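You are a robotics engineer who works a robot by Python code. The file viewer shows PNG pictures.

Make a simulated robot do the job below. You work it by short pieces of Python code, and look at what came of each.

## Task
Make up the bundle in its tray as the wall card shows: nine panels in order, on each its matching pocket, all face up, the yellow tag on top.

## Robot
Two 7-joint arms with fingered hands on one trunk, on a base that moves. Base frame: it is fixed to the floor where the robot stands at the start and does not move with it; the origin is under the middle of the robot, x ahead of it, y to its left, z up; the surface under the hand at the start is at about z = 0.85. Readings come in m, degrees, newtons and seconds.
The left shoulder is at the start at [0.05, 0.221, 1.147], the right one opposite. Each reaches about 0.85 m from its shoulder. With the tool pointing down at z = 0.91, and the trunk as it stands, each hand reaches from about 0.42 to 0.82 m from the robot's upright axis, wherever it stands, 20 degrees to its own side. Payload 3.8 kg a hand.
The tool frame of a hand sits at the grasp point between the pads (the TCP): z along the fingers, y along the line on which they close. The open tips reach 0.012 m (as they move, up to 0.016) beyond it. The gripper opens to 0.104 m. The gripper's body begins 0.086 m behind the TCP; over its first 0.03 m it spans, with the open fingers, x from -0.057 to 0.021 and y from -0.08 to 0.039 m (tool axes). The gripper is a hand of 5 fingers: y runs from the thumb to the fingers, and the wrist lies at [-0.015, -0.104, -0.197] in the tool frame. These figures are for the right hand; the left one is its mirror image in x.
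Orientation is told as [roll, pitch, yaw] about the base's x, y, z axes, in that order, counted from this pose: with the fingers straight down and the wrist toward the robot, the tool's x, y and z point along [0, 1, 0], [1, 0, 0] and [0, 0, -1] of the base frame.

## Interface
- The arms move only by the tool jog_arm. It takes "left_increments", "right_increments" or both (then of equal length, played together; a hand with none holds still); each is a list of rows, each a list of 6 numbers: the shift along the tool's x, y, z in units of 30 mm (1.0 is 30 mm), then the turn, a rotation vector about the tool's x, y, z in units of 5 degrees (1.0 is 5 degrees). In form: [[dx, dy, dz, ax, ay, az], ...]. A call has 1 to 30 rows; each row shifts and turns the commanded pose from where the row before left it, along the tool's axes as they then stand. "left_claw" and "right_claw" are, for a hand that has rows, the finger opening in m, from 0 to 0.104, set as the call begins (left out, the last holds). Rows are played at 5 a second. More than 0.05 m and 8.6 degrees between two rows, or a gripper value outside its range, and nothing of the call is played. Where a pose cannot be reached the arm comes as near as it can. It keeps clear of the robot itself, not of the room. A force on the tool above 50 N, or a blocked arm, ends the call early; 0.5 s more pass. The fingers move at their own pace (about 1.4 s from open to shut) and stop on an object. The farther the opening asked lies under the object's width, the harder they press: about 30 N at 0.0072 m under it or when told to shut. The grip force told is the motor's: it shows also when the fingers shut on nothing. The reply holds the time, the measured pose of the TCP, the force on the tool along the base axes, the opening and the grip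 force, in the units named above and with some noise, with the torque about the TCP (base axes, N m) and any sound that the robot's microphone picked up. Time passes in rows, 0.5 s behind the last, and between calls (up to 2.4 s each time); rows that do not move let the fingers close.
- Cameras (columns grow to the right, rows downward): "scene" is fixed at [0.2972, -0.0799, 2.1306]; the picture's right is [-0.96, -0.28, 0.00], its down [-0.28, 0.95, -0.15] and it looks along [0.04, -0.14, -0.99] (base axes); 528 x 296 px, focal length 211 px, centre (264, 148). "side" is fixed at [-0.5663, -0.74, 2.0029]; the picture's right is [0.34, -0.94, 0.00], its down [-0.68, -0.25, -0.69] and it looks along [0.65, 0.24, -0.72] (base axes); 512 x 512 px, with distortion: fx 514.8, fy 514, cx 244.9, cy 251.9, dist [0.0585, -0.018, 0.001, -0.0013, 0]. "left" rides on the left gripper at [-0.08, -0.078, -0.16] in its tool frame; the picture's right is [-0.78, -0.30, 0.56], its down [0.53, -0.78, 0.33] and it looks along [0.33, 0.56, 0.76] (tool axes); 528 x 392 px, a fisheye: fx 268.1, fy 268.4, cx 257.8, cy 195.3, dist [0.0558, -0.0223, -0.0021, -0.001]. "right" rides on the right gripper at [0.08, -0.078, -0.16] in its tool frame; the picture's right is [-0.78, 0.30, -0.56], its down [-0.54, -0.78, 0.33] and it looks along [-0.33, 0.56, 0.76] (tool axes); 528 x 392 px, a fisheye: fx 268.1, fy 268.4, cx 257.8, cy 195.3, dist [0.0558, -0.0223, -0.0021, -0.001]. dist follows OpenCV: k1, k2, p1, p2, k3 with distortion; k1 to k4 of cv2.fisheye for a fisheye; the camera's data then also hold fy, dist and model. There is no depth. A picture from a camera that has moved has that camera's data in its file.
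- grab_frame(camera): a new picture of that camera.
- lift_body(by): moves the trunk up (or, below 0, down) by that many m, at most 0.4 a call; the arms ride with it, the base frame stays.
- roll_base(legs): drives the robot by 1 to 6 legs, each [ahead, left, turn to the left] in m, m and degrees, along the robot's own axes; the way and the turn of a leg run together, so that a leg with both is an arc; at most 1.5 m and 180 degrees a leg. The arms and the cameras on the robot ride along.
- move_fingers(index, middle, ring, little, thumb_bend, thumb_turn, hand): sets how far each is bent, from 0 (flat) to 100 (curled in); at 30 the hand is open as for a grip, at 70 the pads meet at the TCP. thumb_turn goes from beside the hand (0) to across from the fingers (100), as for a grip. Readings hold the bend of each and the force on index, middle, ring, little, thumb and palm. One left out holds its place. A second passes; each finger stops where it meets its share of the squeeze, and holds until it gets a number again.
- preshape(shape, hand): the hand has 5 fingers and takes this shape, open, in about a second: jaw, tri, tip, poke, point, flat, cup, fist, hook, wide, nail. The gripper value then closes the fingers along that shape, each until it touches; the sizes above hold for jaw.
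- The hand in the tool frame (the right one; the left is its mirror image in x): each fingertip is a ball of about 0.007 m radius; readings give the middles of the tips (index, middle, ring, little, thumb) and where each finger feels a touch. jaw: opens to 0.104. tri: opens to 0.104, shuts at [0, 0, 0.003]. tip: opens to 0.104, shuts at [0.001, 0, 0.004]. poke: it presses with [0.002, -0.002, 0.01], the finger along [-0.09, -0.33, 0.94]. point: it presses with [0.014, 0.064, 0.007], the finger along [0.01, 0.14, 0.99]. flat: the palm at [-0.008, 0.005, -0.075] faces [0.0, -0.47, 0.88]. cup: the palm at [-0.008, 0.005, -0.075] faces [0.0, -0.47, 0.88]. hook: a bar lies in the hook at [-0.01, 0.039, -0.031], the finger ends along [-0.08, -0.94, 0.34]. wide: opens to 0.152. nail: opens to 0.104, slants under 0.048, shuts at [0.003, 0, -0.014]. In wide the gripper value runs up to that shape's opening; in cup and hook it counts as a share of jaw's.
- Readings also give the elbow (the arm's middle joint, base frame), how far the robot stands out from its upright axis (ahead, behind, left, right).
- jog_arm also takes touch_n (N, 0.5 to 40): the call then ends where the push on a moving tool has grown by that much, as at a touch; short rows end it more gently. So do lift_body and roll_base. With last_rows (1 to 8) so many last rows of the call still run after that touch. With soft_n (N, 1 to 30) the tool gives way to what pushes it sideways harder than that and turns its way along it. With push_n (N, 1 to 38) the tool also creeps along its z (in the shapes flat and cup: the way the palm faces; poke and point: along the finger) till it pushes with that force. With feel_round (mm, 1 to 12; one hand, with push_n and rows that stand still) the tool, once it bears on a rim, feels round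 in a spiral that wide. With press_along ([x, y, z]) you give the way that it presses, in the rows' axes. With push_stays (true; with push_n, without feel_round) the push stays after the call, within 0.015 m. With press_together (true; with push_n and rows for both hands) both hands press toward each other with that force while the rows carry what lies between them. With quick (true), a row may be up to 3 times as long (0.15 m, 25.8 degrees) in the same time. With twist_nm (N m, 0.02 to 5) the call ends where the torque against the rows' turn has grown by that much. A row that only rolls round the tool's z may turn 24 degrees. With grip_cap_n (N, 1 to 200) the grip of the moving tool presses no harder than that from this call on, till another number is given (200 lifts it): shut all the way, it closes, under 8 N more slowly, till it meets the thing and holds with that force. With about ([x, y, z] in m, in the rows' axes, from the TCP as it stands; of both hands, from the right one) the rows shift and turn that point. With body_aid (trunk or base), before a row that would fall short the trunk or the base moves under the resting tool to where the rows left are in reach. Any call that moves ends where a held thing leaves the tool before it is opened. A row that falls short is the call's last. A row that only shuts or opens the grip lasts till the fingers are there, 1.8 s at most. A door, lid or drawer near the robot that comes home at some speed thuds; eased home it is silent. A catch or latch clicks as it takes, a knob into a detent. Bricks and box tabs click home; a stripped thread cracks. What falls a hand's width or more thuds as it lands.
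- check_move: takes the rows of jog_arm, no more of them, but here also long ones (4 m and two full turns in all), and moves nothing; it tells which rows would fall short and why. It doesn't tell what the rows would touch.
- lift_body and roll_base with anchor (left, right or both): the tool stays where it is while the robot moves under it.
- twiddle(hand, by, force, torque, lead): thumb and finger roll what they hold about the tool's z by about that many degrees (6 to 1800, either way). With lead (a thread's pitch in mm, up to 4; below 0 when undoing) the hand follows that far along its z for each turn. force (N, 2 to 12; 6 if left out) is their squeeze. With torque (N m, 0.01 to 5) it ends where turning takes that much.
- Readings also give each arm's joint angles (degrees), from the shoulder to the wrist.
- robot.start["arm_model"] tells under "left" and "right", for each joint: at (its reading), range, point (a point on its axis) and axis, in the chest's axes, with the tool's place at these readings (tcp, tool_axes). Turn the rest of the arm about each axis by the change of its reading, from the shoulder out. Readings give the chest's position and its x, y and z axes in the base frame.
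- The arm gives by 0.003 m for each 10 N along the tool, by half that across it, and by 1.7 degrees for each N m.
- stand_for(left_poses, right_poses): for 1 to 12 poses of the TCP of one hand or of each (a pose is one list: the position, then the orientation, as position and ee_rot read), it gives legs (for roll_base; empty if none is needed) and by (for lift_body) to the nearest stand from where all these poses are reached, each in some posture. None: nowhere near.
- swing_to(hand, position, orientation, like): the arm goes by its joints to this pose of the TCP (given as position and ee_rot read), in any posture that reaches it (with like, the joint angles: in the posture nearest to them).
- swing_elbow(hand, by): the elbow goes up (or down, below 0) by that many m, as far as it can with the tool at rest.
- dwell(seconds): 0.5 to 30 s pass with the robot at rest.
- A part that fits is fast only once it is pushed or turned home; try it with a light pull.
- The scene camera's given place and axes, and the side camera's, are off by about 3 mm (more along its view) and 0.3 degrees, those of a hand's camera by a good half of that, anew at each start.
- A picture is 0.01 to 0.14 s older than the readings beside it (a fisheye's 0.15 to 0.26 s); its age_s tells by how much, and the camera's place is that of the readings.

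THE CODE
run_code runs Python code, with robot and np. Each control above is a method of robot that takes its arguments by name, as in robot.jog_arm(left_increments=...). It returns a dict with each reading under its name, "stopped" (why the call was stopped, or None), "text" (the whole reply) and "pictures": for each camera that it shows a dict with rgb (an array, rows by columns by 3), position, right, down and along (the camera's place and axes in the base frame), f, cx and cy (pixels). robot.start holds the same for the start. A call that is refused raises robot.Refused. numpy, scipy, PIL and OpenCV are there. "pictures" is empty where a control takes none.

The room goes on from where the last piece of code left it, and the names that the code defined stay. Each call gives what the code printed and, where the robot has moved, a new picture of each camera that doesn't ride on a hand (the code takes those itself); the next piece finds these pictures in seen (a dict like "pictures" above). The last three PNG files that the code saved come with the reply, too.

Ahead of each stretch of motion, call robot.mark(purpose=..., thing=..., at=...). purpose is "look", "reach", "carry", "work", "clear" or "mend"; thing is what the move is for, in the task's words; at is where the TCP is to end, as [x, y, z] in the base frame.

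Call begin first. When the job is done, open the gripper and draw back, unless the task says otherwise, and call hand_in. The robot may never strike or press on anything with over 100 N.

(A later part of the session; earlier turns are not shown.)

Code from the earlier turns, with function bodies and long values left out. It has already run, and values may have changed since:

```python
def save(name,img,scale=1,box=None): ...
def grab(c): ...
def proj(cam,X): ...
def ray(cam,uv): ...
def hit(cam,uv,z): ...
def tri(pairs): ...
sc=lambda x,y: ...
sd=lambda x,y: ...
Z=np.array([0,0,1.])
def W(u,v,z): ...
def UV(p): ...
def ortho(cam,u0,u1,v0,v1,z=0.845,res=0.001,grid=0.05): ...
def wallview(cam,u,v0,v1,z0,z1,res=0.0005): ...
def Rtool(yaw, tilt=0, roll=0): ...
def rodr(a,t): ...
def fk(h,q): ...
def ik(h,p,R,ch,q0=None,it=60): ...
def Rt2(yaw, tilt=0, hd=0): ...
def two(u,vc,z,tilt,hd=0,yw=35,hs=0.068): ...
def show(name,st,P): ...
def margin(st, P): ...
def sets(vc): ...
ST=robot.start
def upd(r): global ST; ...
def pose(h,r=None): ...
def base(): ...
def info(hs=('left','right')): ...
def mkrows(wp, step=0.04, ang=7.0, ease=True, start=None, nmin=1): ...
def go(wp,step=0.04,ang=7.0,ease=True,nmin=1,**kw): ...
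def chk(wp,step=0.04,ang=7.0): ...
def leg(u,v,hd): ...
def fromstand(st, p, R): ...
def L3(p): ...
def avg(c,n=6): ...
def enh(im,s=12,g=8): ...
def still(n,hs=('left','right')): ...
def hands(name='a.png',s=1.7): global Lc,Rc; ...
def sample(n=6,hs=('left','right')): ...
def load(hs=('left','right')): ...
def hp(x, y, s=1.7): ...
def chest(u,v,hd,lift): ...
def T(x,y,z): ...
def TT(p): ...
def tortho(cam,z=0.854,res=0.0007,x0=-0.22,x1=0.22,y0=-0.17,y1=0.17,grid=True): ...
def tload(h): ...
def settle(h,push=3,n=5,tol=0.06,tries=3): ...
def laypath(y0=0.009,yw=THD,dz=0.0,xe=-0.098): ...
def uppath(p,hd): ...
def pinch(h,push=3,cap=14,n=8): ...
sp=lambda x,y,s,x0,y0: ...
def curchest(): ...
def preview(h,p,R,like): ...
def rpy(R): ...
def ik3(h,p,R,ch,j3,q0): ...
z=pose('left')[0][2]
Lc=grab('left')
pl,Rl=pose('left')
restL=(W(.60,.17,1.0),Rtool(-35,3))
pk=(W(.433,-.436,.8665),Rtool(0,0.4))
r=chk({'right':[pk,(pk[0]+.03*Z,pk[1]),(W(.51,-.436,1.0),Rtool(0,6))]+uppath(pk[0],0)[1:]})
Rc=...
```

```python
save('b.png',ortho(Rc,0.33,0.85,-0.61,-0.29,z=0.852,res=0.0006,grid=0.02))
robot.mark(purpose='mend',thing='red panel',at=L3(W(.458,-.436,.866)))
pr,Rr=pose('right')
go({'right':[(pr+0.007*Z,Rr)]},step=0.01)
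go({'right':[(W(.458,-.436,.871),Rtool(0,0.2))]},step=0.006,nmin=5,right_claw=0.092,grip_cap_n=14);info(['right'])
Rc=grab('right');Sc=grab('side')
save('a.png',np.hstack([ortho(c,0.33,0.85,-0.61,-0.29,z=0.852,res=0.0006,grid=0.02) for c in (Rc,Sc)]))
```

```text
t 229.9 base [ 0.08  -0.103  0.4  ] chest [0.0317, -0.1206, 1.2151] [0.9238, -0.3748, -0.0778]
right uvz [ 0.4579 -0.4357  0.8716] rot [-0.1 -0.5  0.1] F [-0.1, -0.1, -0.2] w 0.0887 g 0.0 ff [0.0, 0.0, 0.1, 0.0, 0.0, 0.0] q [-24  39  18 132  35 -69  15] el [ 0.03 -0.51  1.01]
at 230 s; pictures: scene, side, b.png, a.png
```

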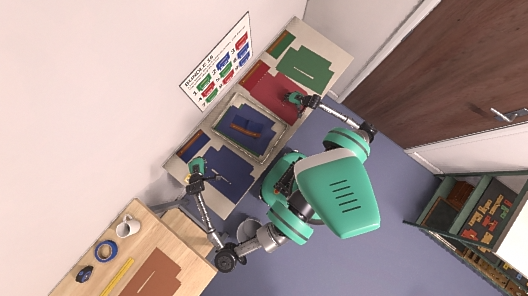

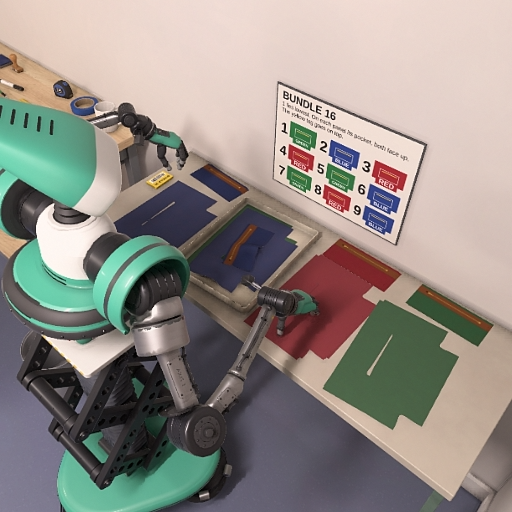

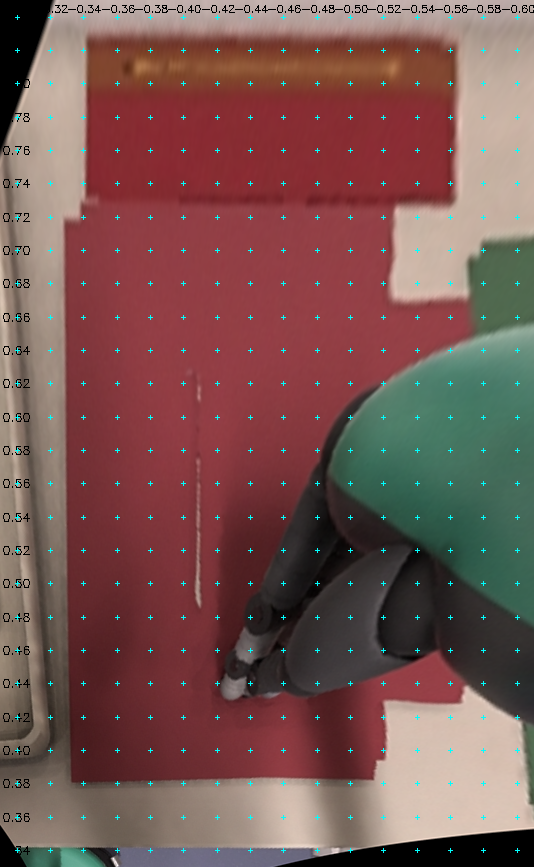

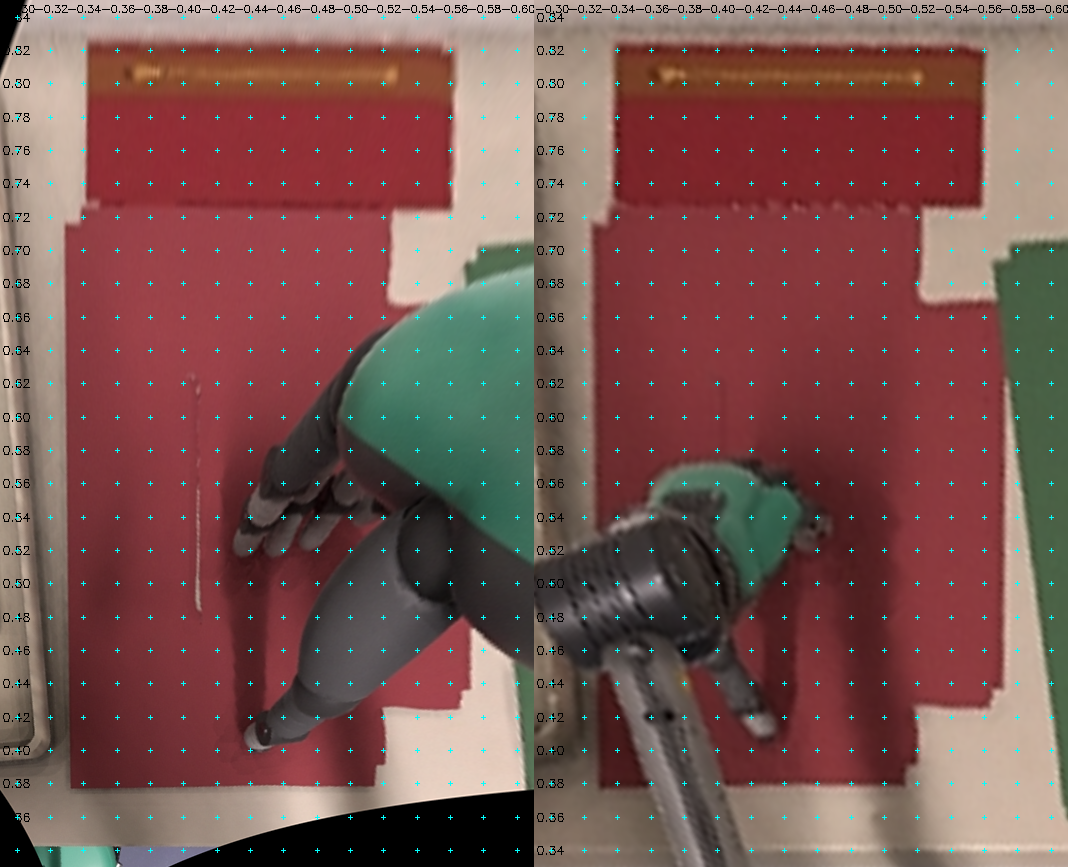

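```python
def settle(h,push=3.5,n=5,tol=0.045,tries=2,bias=-0.035):
    upd(robot.jog_arm(**still(n,[h]),push_n=push))
    for k in range(tries+1):
        F,tx=tload(h);p,R=pose(h)
        print('  settle F %.1f tx %.3f z %.4f w %.4f g %.1f'%(F,tx,p[2],ST[h+'_gripper_width'],ST[h+'_grasp_force']),ST[h+'_ee_rot'])
        if (abs(tx-bias)<tol and F>0.55*push) or k==tries or ST[h+'_grasp_force']>1: break
        d=2.6*(tx-bias)
        if abs(tx)>0.045*max(F,2): d+=0.1*np.sign(tx)
        if F<0.55*push and abs(tx-bias)<tol: d=0
        upd(robot.jog_arm(**{h+'_increments':[[0,0,0,float(d/5),0,0]]+[[0]*6]*2},push_n=push))
go({'right':[(W(.457,-.436,.866),Rtool(0,0.3))]},step=0.01)
settle('right',push=4);info(['right'])
```

```text
settle F 5.2 tx -0.134 z 0.8631 w 0.0922 g 0.0 [0.1, -0.6, -22.1]
  settle F 4.3 tx -0.091 z 0.8637 w 0.0923 g 0.0 [0.2, -0.5, -22.1]
  settle F 2.9 tx -0.010 z 0.8635 w 0.0908 g 0.0 [0.1, -0.6, -22.2]
t 233.9 base [ 0.08  -0.103  0.4  ] chest [0.0314, -0.1204, 1.2134] [0.9239, -0.3748, -0.0774]
right uvz [ 0.456  -0.437   0.8635] rot [ 0.1 -0.6  0. ] F [0.2, 0.3, 2.9] w 0.0908 g 0.0 ff [0.1, 0.0, 0.0, 0.0, 0.0, 0.0] q [-25  38  18 132  34 -67  15] el [ 0.03 -0.51  1.  ]
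at 234 s; pictures: scene, side
```

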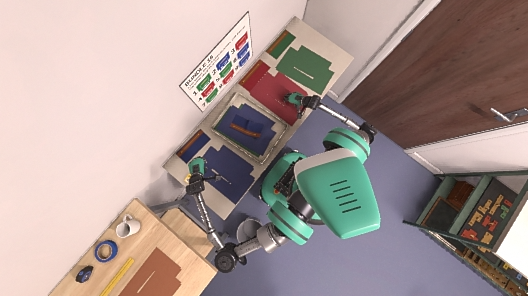

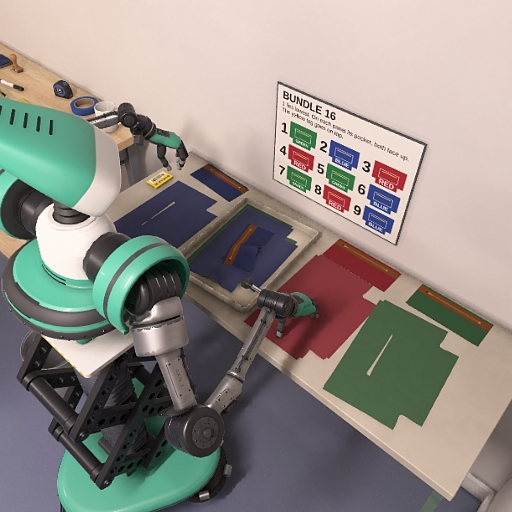

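```python
robot.mark(purpose='work',thing='red panel',at=L3(pose('right')[0]))
pinch('right',push=4,n=11);info(['right'])
Rc=grab('right');save('a.png',Rc['rgb'],2.5)
```

```text
t 234.8 w 0.0698 load [3.903 0.054]
  t 237.6 w 0.015 g 0.1 load [7.097 0.065]
  t 238.8 w 0.0028 g 13.5 load [8.094 0.065]
t 238.8 base [ 0.08  -0.103  0.4  ] chest [0.0313, -0.1202, 1.2134] [0.9239, -0.3748, -0.0773]
right uvz [ 0.4575 -0.4367  0.8652] rot [-0.  -0.7 -0. ] F [0.1, -1.0, 8.1] w 0.0028 g 13.5 ff [0.1, 0.0, 0.0, 0.1, 0.0, 0.0] q [-24  39  18 132  34 -67  15] el [ 0.03 -0.51  1.  ]
at 239 s; pictures: scene, side, a.png
```

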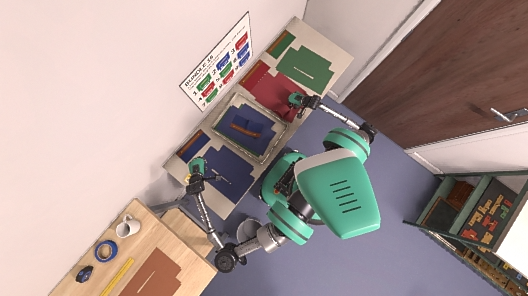

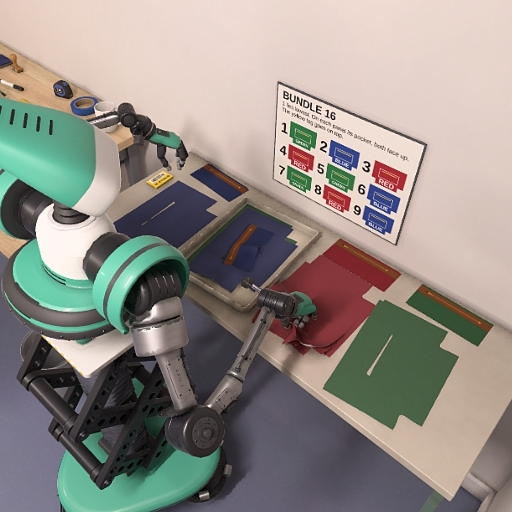

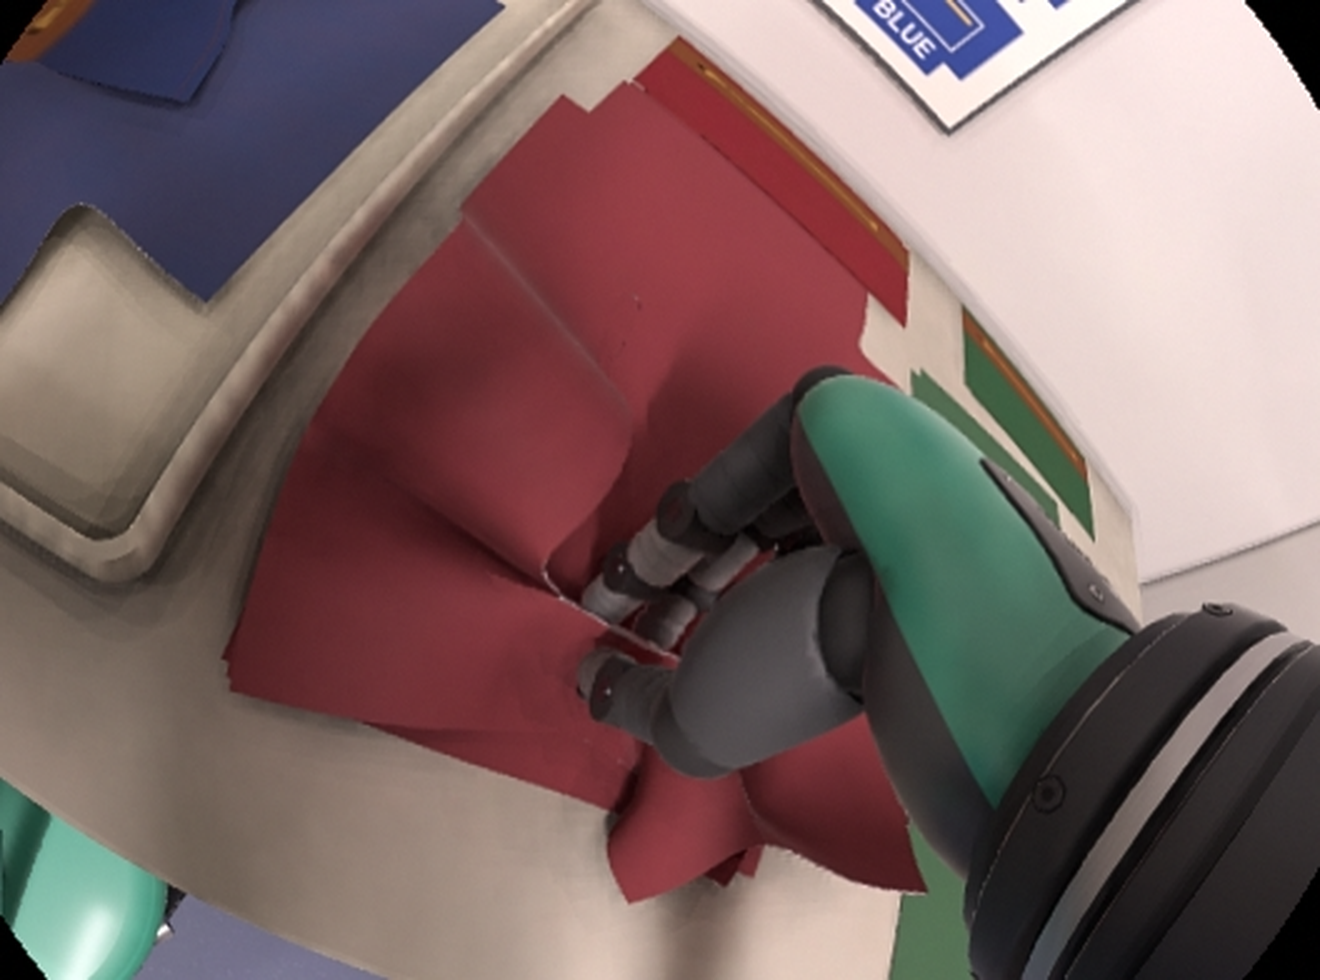

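```python
robot.mark(purpose='carry',thing='red panel',at=L3(T(-.07,0,.875)))
pr,Rr=pose('right')
go({'right':[(pr+0.02*Z,Rr),(W(.47,-.436,.915),Rtool(0,3))]},step=0.02);info(['right'])
Rc=grab('right');save('a.png',Rc['rgb'],2.5)
Sc=grab('side');save('b.png',Sc['rgb'],7,(230,235,400,375))
```

```text
t 240.3 base [ 0.08  -0.103  0.4  ] chest [0.0319, -0.1205, 1.2148] [0.9238, -0.3748, -0.0779]
right uvz [ 0.4704 -0.4371  0.9115] rot [ 0.1 -2.6  0.1] F [-0.1, -0.5, 0.1] w 0.0019 g 13.4 ff [0.0, 0.1, 0.0, 0.1, 0.0, 0.1] q [-21  41  21 135  38 -73  16] el [ 0.05 -0.52  1.01]
at 240 s; pictures: scene, side, a.png, b.png
```

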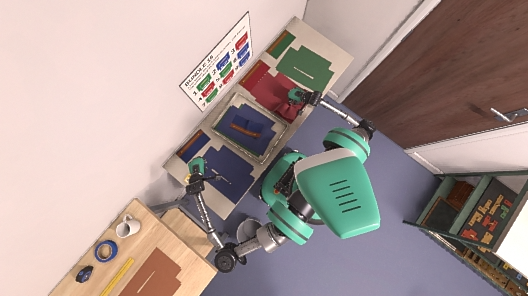

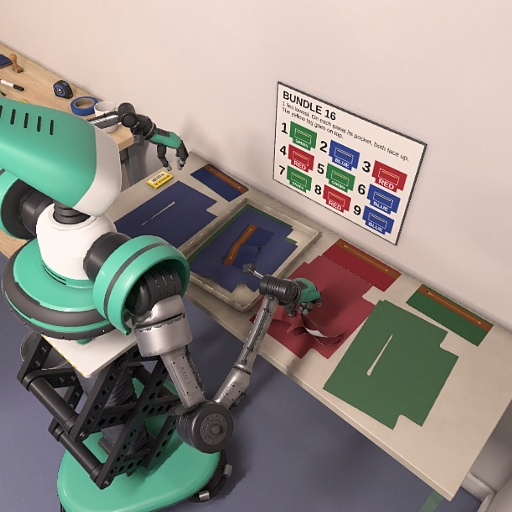

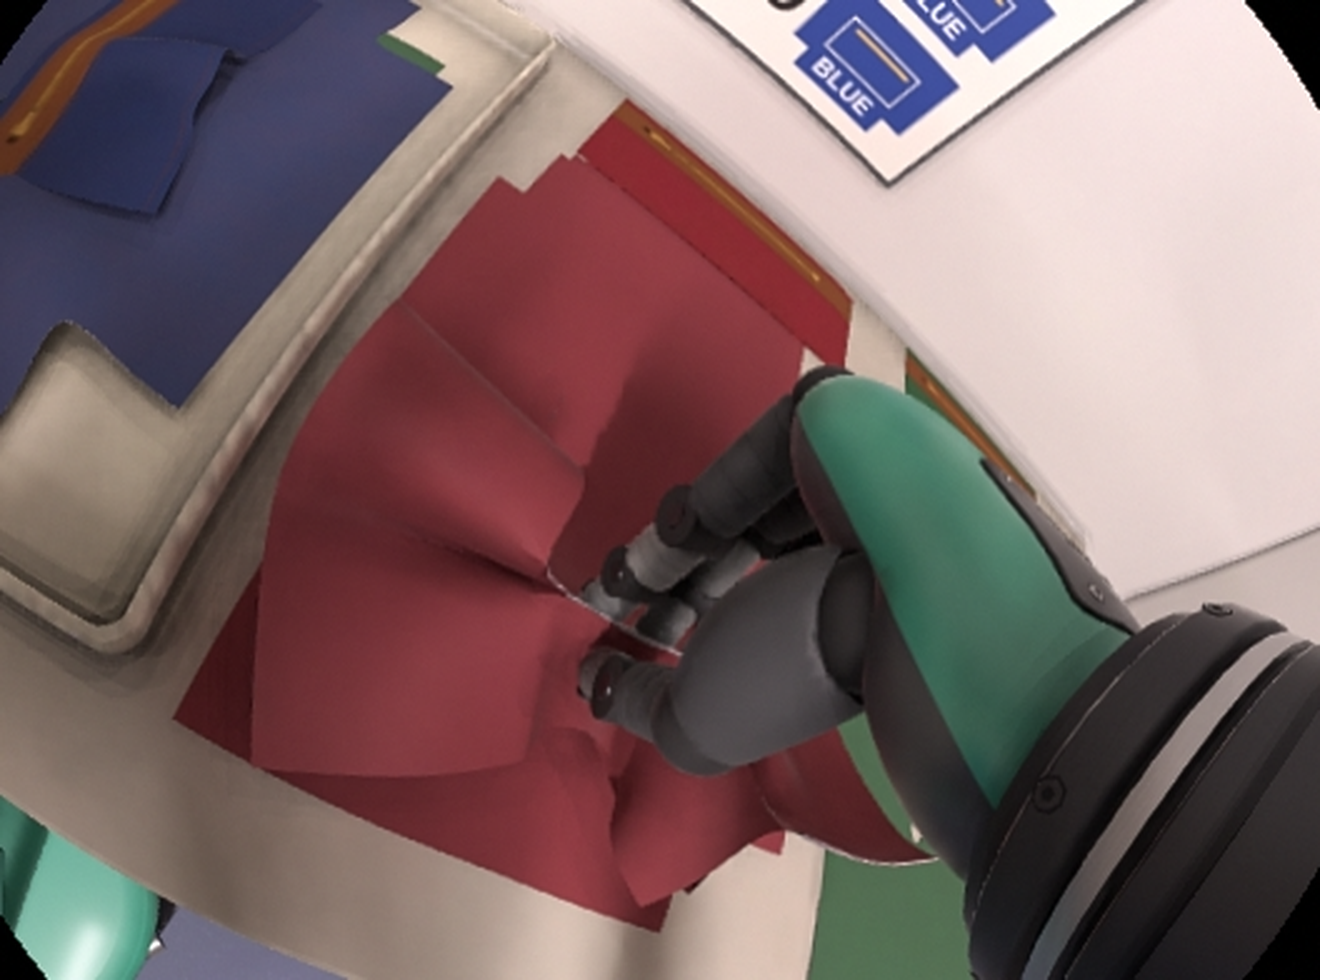

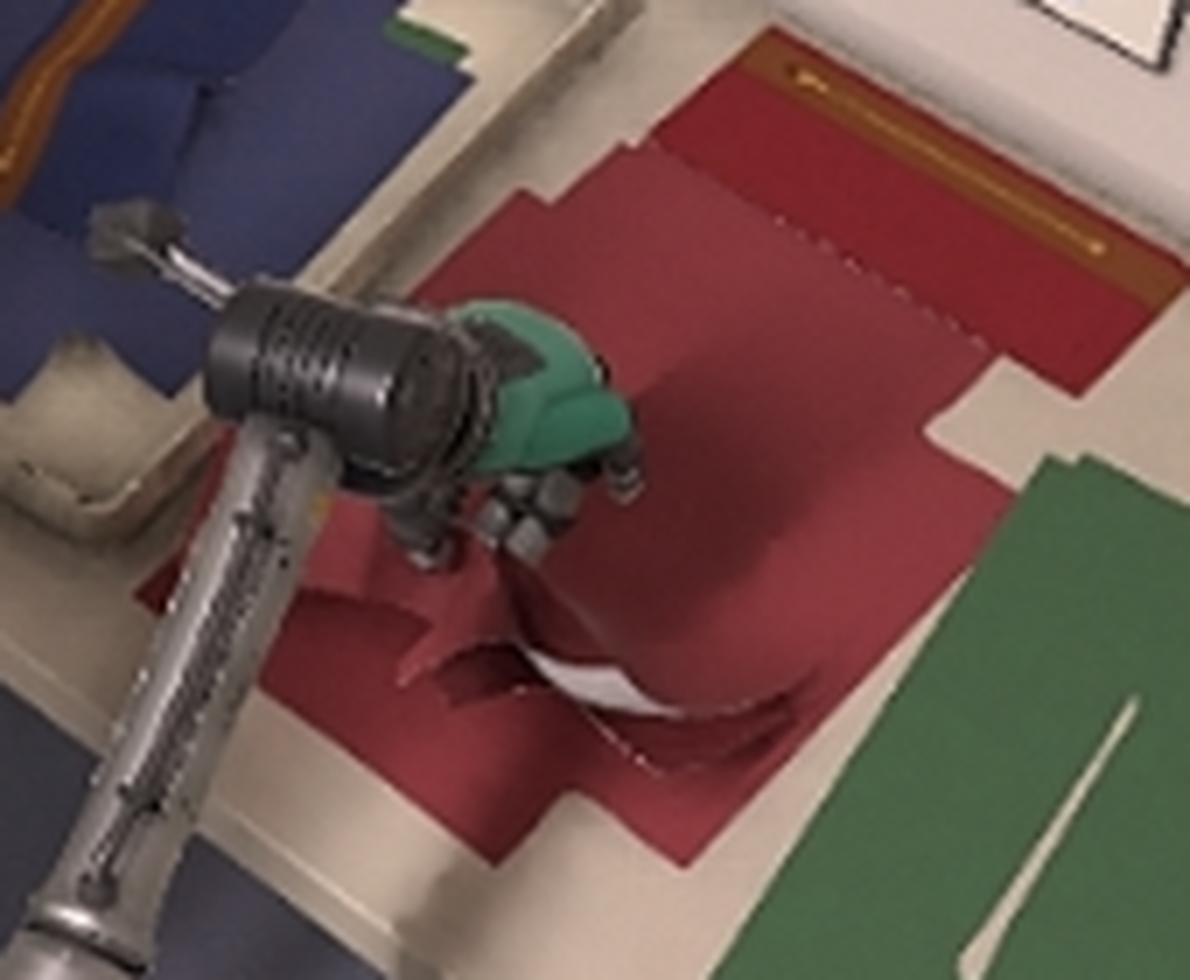

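```python
robot.mark(purpose='mend',thing='red panel',at=L3(W(.45,-.436,.866)))
go({'right':[(W(.456,-.436,.89),Rtool(0,1)),(W(.452,-.436,.867),Rtool(0,0.4))]},step=0.015);info(['right'])
upd(robot.jog_arm(right_increments=[[0,-0.003/0.03,0,0,0,0]]*3+[[0]*6]*2,right_claw=0.092));info(['right'])
pr,Rr=pose('right')
go({'right':[(pr+0.025*Z,Rr)]},step=0.015);info(['right'])
Rc=grab('right');save('a.png',Rc['rgb'],2.5)
Sc=grab('side');save('b.png',Sc['rgb'],7,(230,235,400,375))
save('c.png',np.hstack([ortho(c,0.33,0.85,-0.61,-0.29,z=0.852,res=0.0006,grid=0.02) for c in (Rc,Sc)]))
```

```text
t 241.8 base [ 0.08  -0.103  0.4  ] chest [0.0316, -0.1202, 1.2148] [0.9239, -0.3748, -0.0775]
right uvz [ 0.4519 -0.4343  0.8664] rot [-0.3 -0.6  0.1] F [0.3, 0.0, 1.8] w 0.0019 g 14.1 ff [0.0, 0.0, 0.1, 0.0, 0.0, 0.0] q [-26  38  19 133  34 -68  15] el [ 0.03 -0.51  1.01]
t 243.1 base [ 0.08  -0.103  0.4  ] chest [0.0318, -0.1205, 1.2148] [0.9238, -0.3748, -0.0778]
right uvz [ 0.4433 -0.4346  0.8661] rot [-0.2 -0.6  0.1] F [0.1, 0.5, -0.2] w 0.0921 g 0.1 ff [0.0, 0.1, 0.0, 0.0, 0.0, 0.0] q [-28  37  20 134  34 -67  14] el [ 0.02 -0.5   1.  ]
t 244.1 base [ 0.08  -0.103  0.4  ] chest [0.0318, -0.1205, 1.2148] [0.9238, -0.3748, -0.0778]
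right uvz [ 0.4424 -0.4348  0.8921] rot [-0.2 -0.6  0.1] F [-0.2, 0.1, 0.6] w 0.0921 g 0.1 ff [0.0, 0.0, 0.0, 0.0, 0.0, 0.0] q [-27  38  23 137  37 -71  15] el [ 0.02 -0.51  1.01]
at 244 s; pictures: scene, side, a.png, b.png, c.png
```

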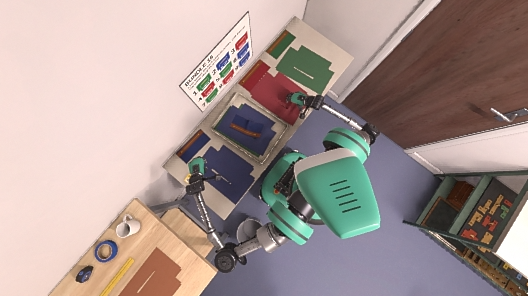

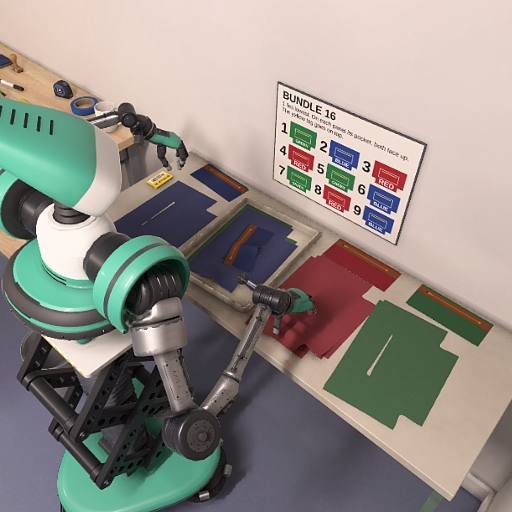

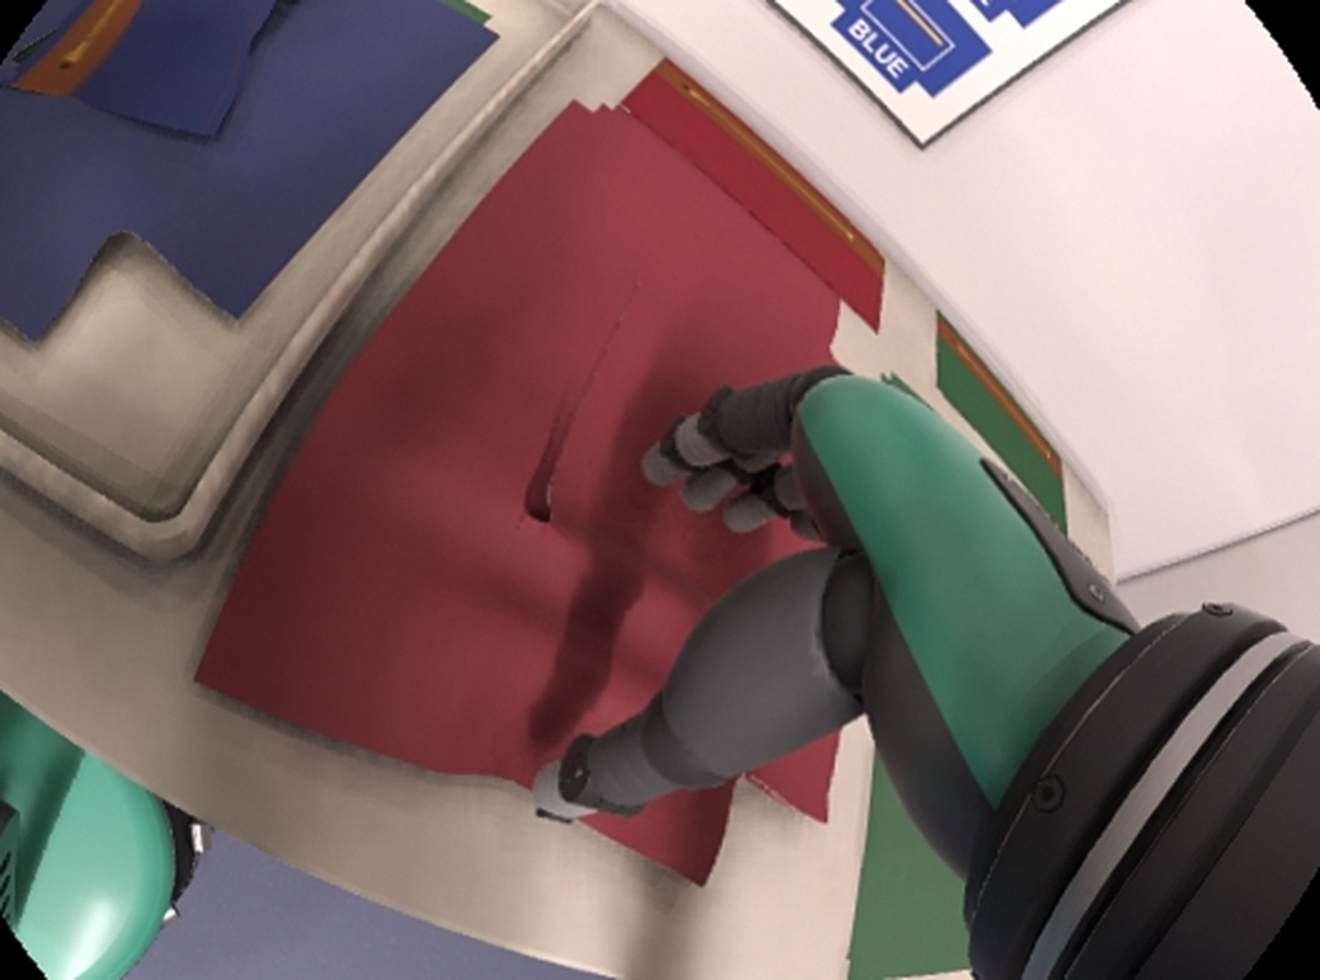

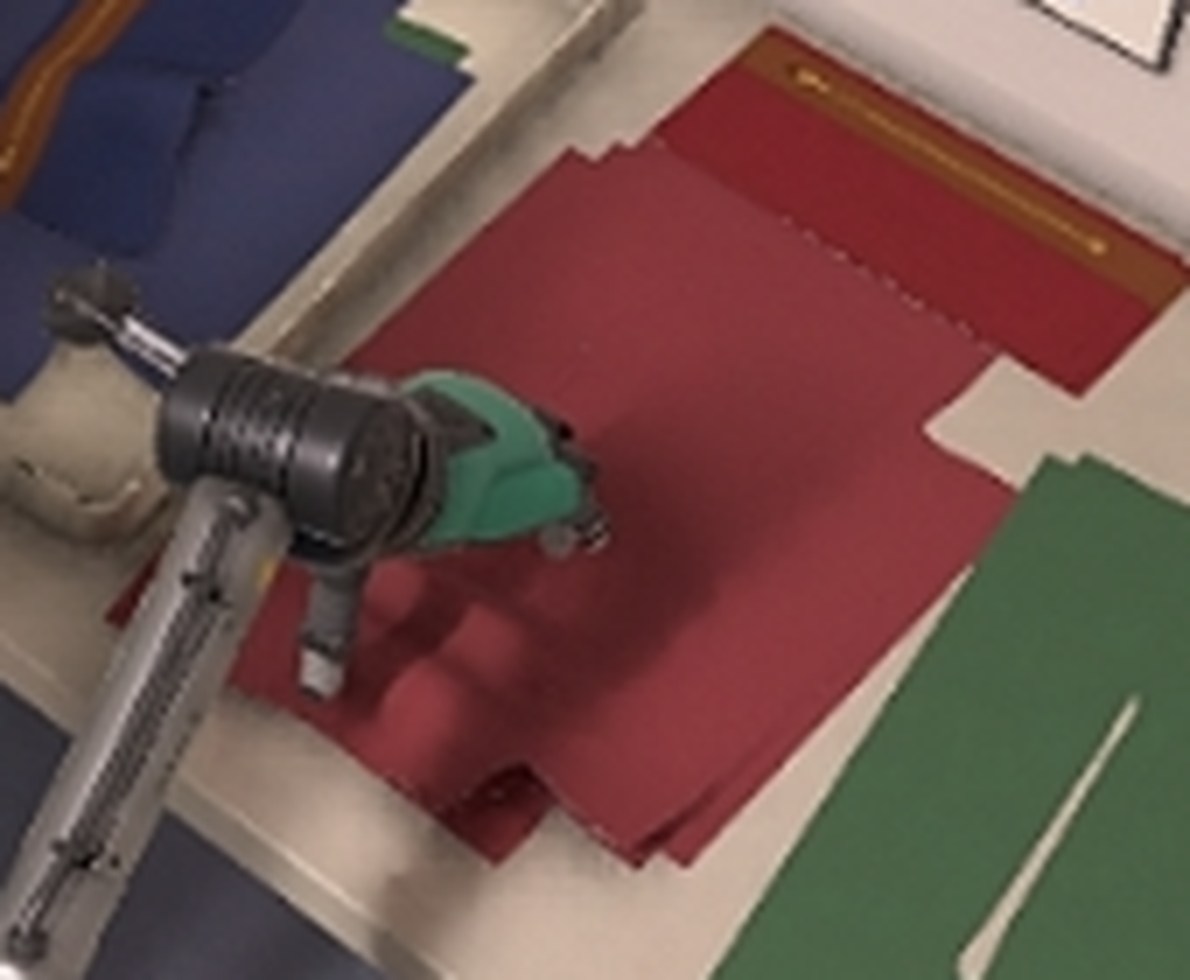

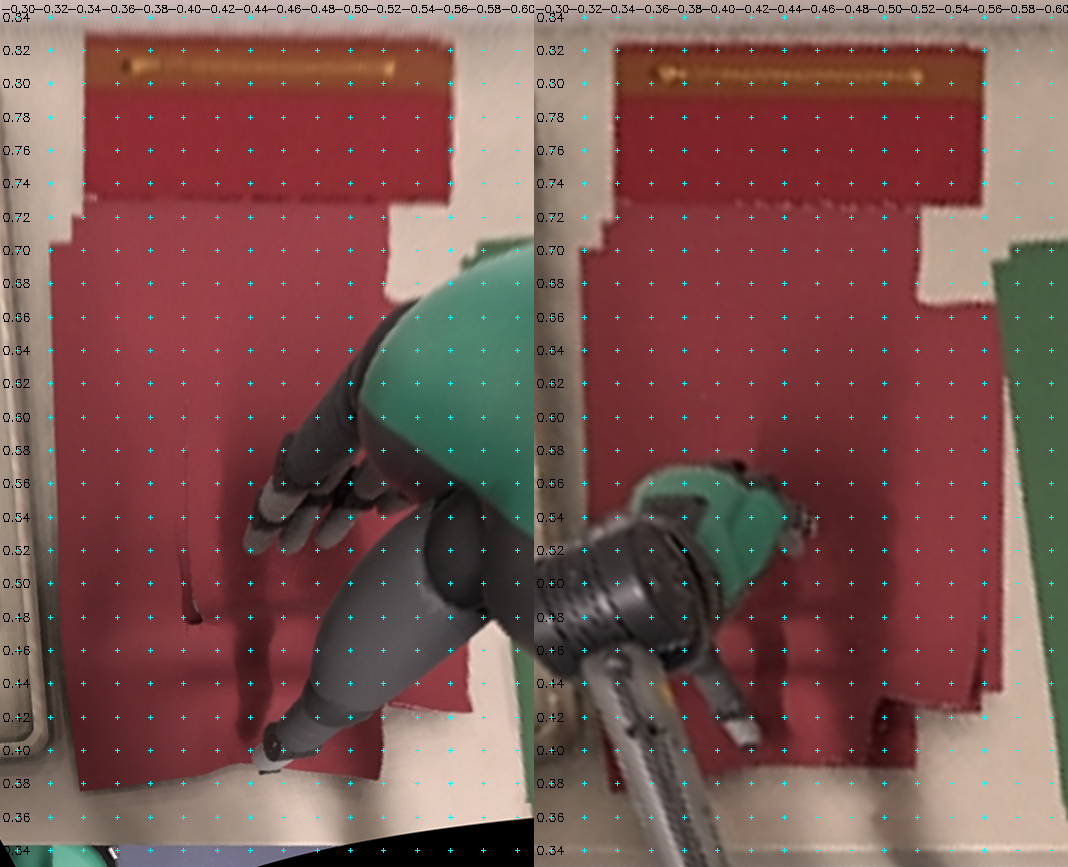

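```python
go({'right':[(W(.462,-.434,.868),Rtool(3,0.45))]},step=0.012,right_claw=0.084,grip_cap_n=14);info(['right'])
settle('right',push=2.2,n=6,tol=0.04,bias=-0.02);info(['right']);load(['right'])
Rc=grab('right');save('a.png',Rc['rgb'],2.5)
```

```text
t 245.4 base [ 0.08  -0.103  0.4  ] chest [0.0318, -0.1205, 1.2148] [0.9238, -0.3748, -0.0779]
right uvz [ 0.4628 -0.4339  0.8677] rot [ 0.  -0.3  2.6] F [-0.7, 0.1, 0.4] w 0.0813 g 0.1 ff [0.1, 0.0, 0.0, 0.1, 0.0, 0.0] q [-23  40  18 131  37 -67  13] el [ 0.04 -0.52  1.  ]
  settle F 2.5 tx -0.052 z 0.8642 w 0.0812 g 0.0 [-0.2, -0.4, -19.6]
t 247.0 base [ 0.08  -0.103  0.4  ] chest [0.0316, -0.1203, 1.2148] [0.9238, -0.3748, -0.0776]
right uvz [ 0.4622 -0.4339  0.8642] rot [-0.2 -0.4  2.6] F [-0.5, 0.3, 2.5] w 0.0812 g 0.0 ff [0.1, 0.0, 0.0, 0.0, 0.1, 0.0] q [-23  40  17 130  36 -67  13] el [ 0.04 -0.51  1.01]
right Ftool [ 0.14  0.44 -0.52] Ttool [-0.052 -0.056 -0.01 ] load y 0.100 tips [[0.0068, 0.0472, 0.0035], [-0.0113, 0.0486, 0.0034]] [0.0005, -0.0502, 0.0034]
at 247 s; pictures: scene, side, a.png
```

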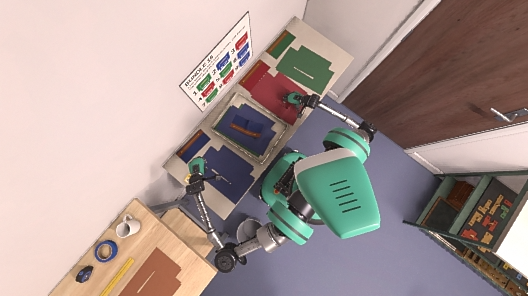

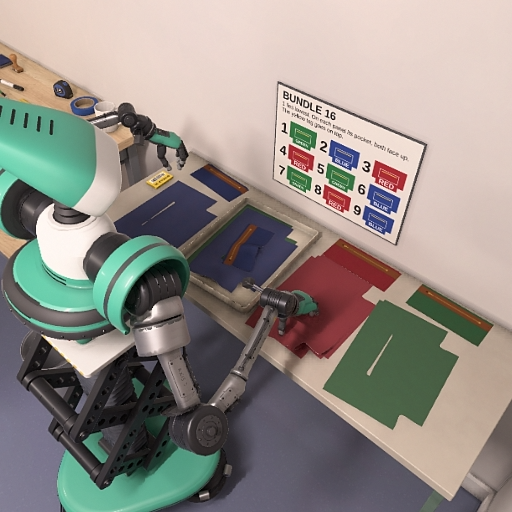

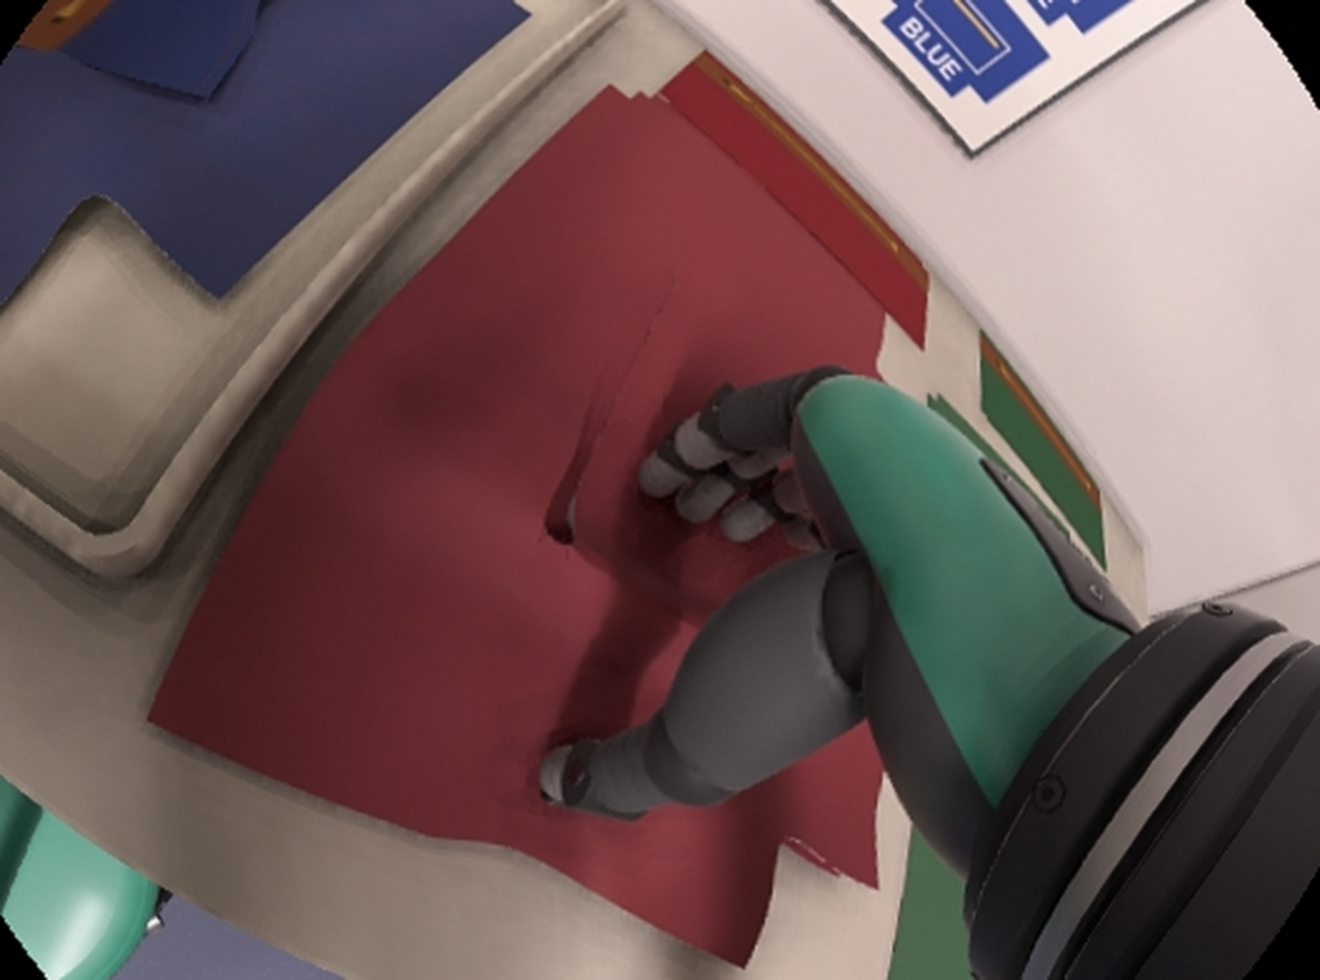

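```python
info(['left','right'])
```

```text
t 247.0 base [ 0.08  -0.103  0.4  ] chest [0.0316, -0.1203, 1.2148] [0.9238, -0.3748, -0.0776]
left uvz [0.6004 0.1696 0.9987] rot [ -0.5  -2.8 -34.9] F [-0.3, -0.6, 0.0] w 0.0158 g 0.1 ff [0.0, 0.1, 0.0, 0.1, 0.0, 0.1] q [ 58  70 -50 105  84 -58  -5] el [0.22 0.39 1.15]
right uvz [ 0.4622 -0.4339  0.8642] rot [-0.2 -0.4  2.6] F [-0.5, 0.3, 2.5] w 0.0812 g 0.0 ff [0.1, 0.0, 0.0, 0.0, 0.1, 0.0] q [-23  40  17 130  36 -67  13] el [ 0.04 -0.51  1.01]
at 247 s; pictures: none, as the robot has not moved
```

```python
robot.mark(purpose='reach',thing='red panel 3',at=list(map(float,pose('right')[0])))
pinch('right',push=2.2,n=11)
info(['right'])
hands('a.png')
```

```text
t 247.7 w 0.0658 load [1.801 0.04 ]
  t 250.5 w 0.0212 g 0.1 load [4.694 0.015]
  t 251.7 w 0.0068 g 14.1 load [6.086 0.031]
t 251.7 base [ 0.08  -0.103  0.4  ] chest [0.0317, -0.12, 1.2148] [0.9239, -0.3748, -0.0776]
right uvz [ 0.4631 -0.4341  0.8639] rot [-0.2 -0.5  2.6] F [1.2, -0.8, 6.1] w 0.0068 g 14.1 ff [0.1, 0.0, 0.0, 0.1, 0.0, 0.0] q [-23  40  17 130  36 -67  13] el [ 0.04 -0.52  1.01]
at 252 s; pictures: scene, side, a.png
```

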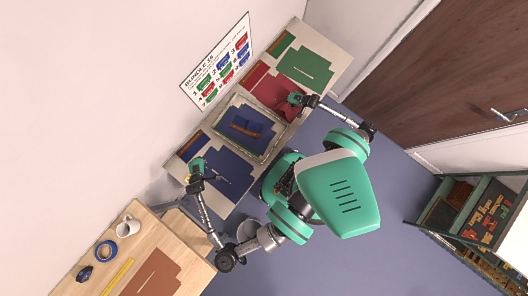

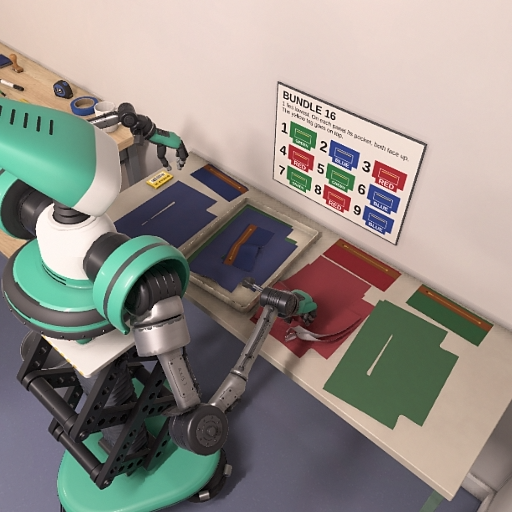

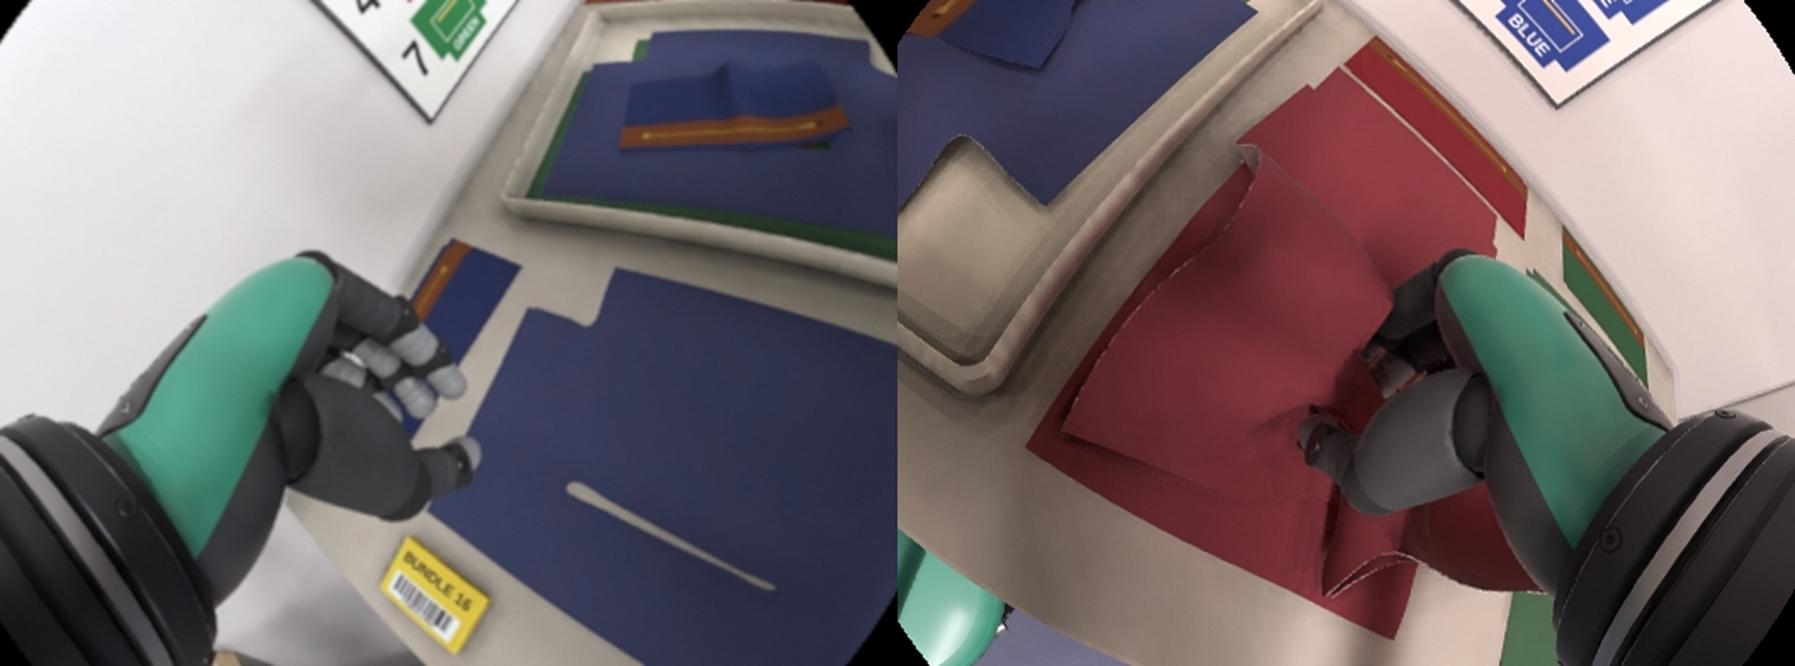

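```python
Sc=grab('side')
save('a.png',Sc['rgb'],6,(230,235,400,375))
Rc=grab('right')
save('b.png',Rc['rgb'],4,(50,60,400,392))
```

```text
at 252 s; pictures: a.png, b.png
```

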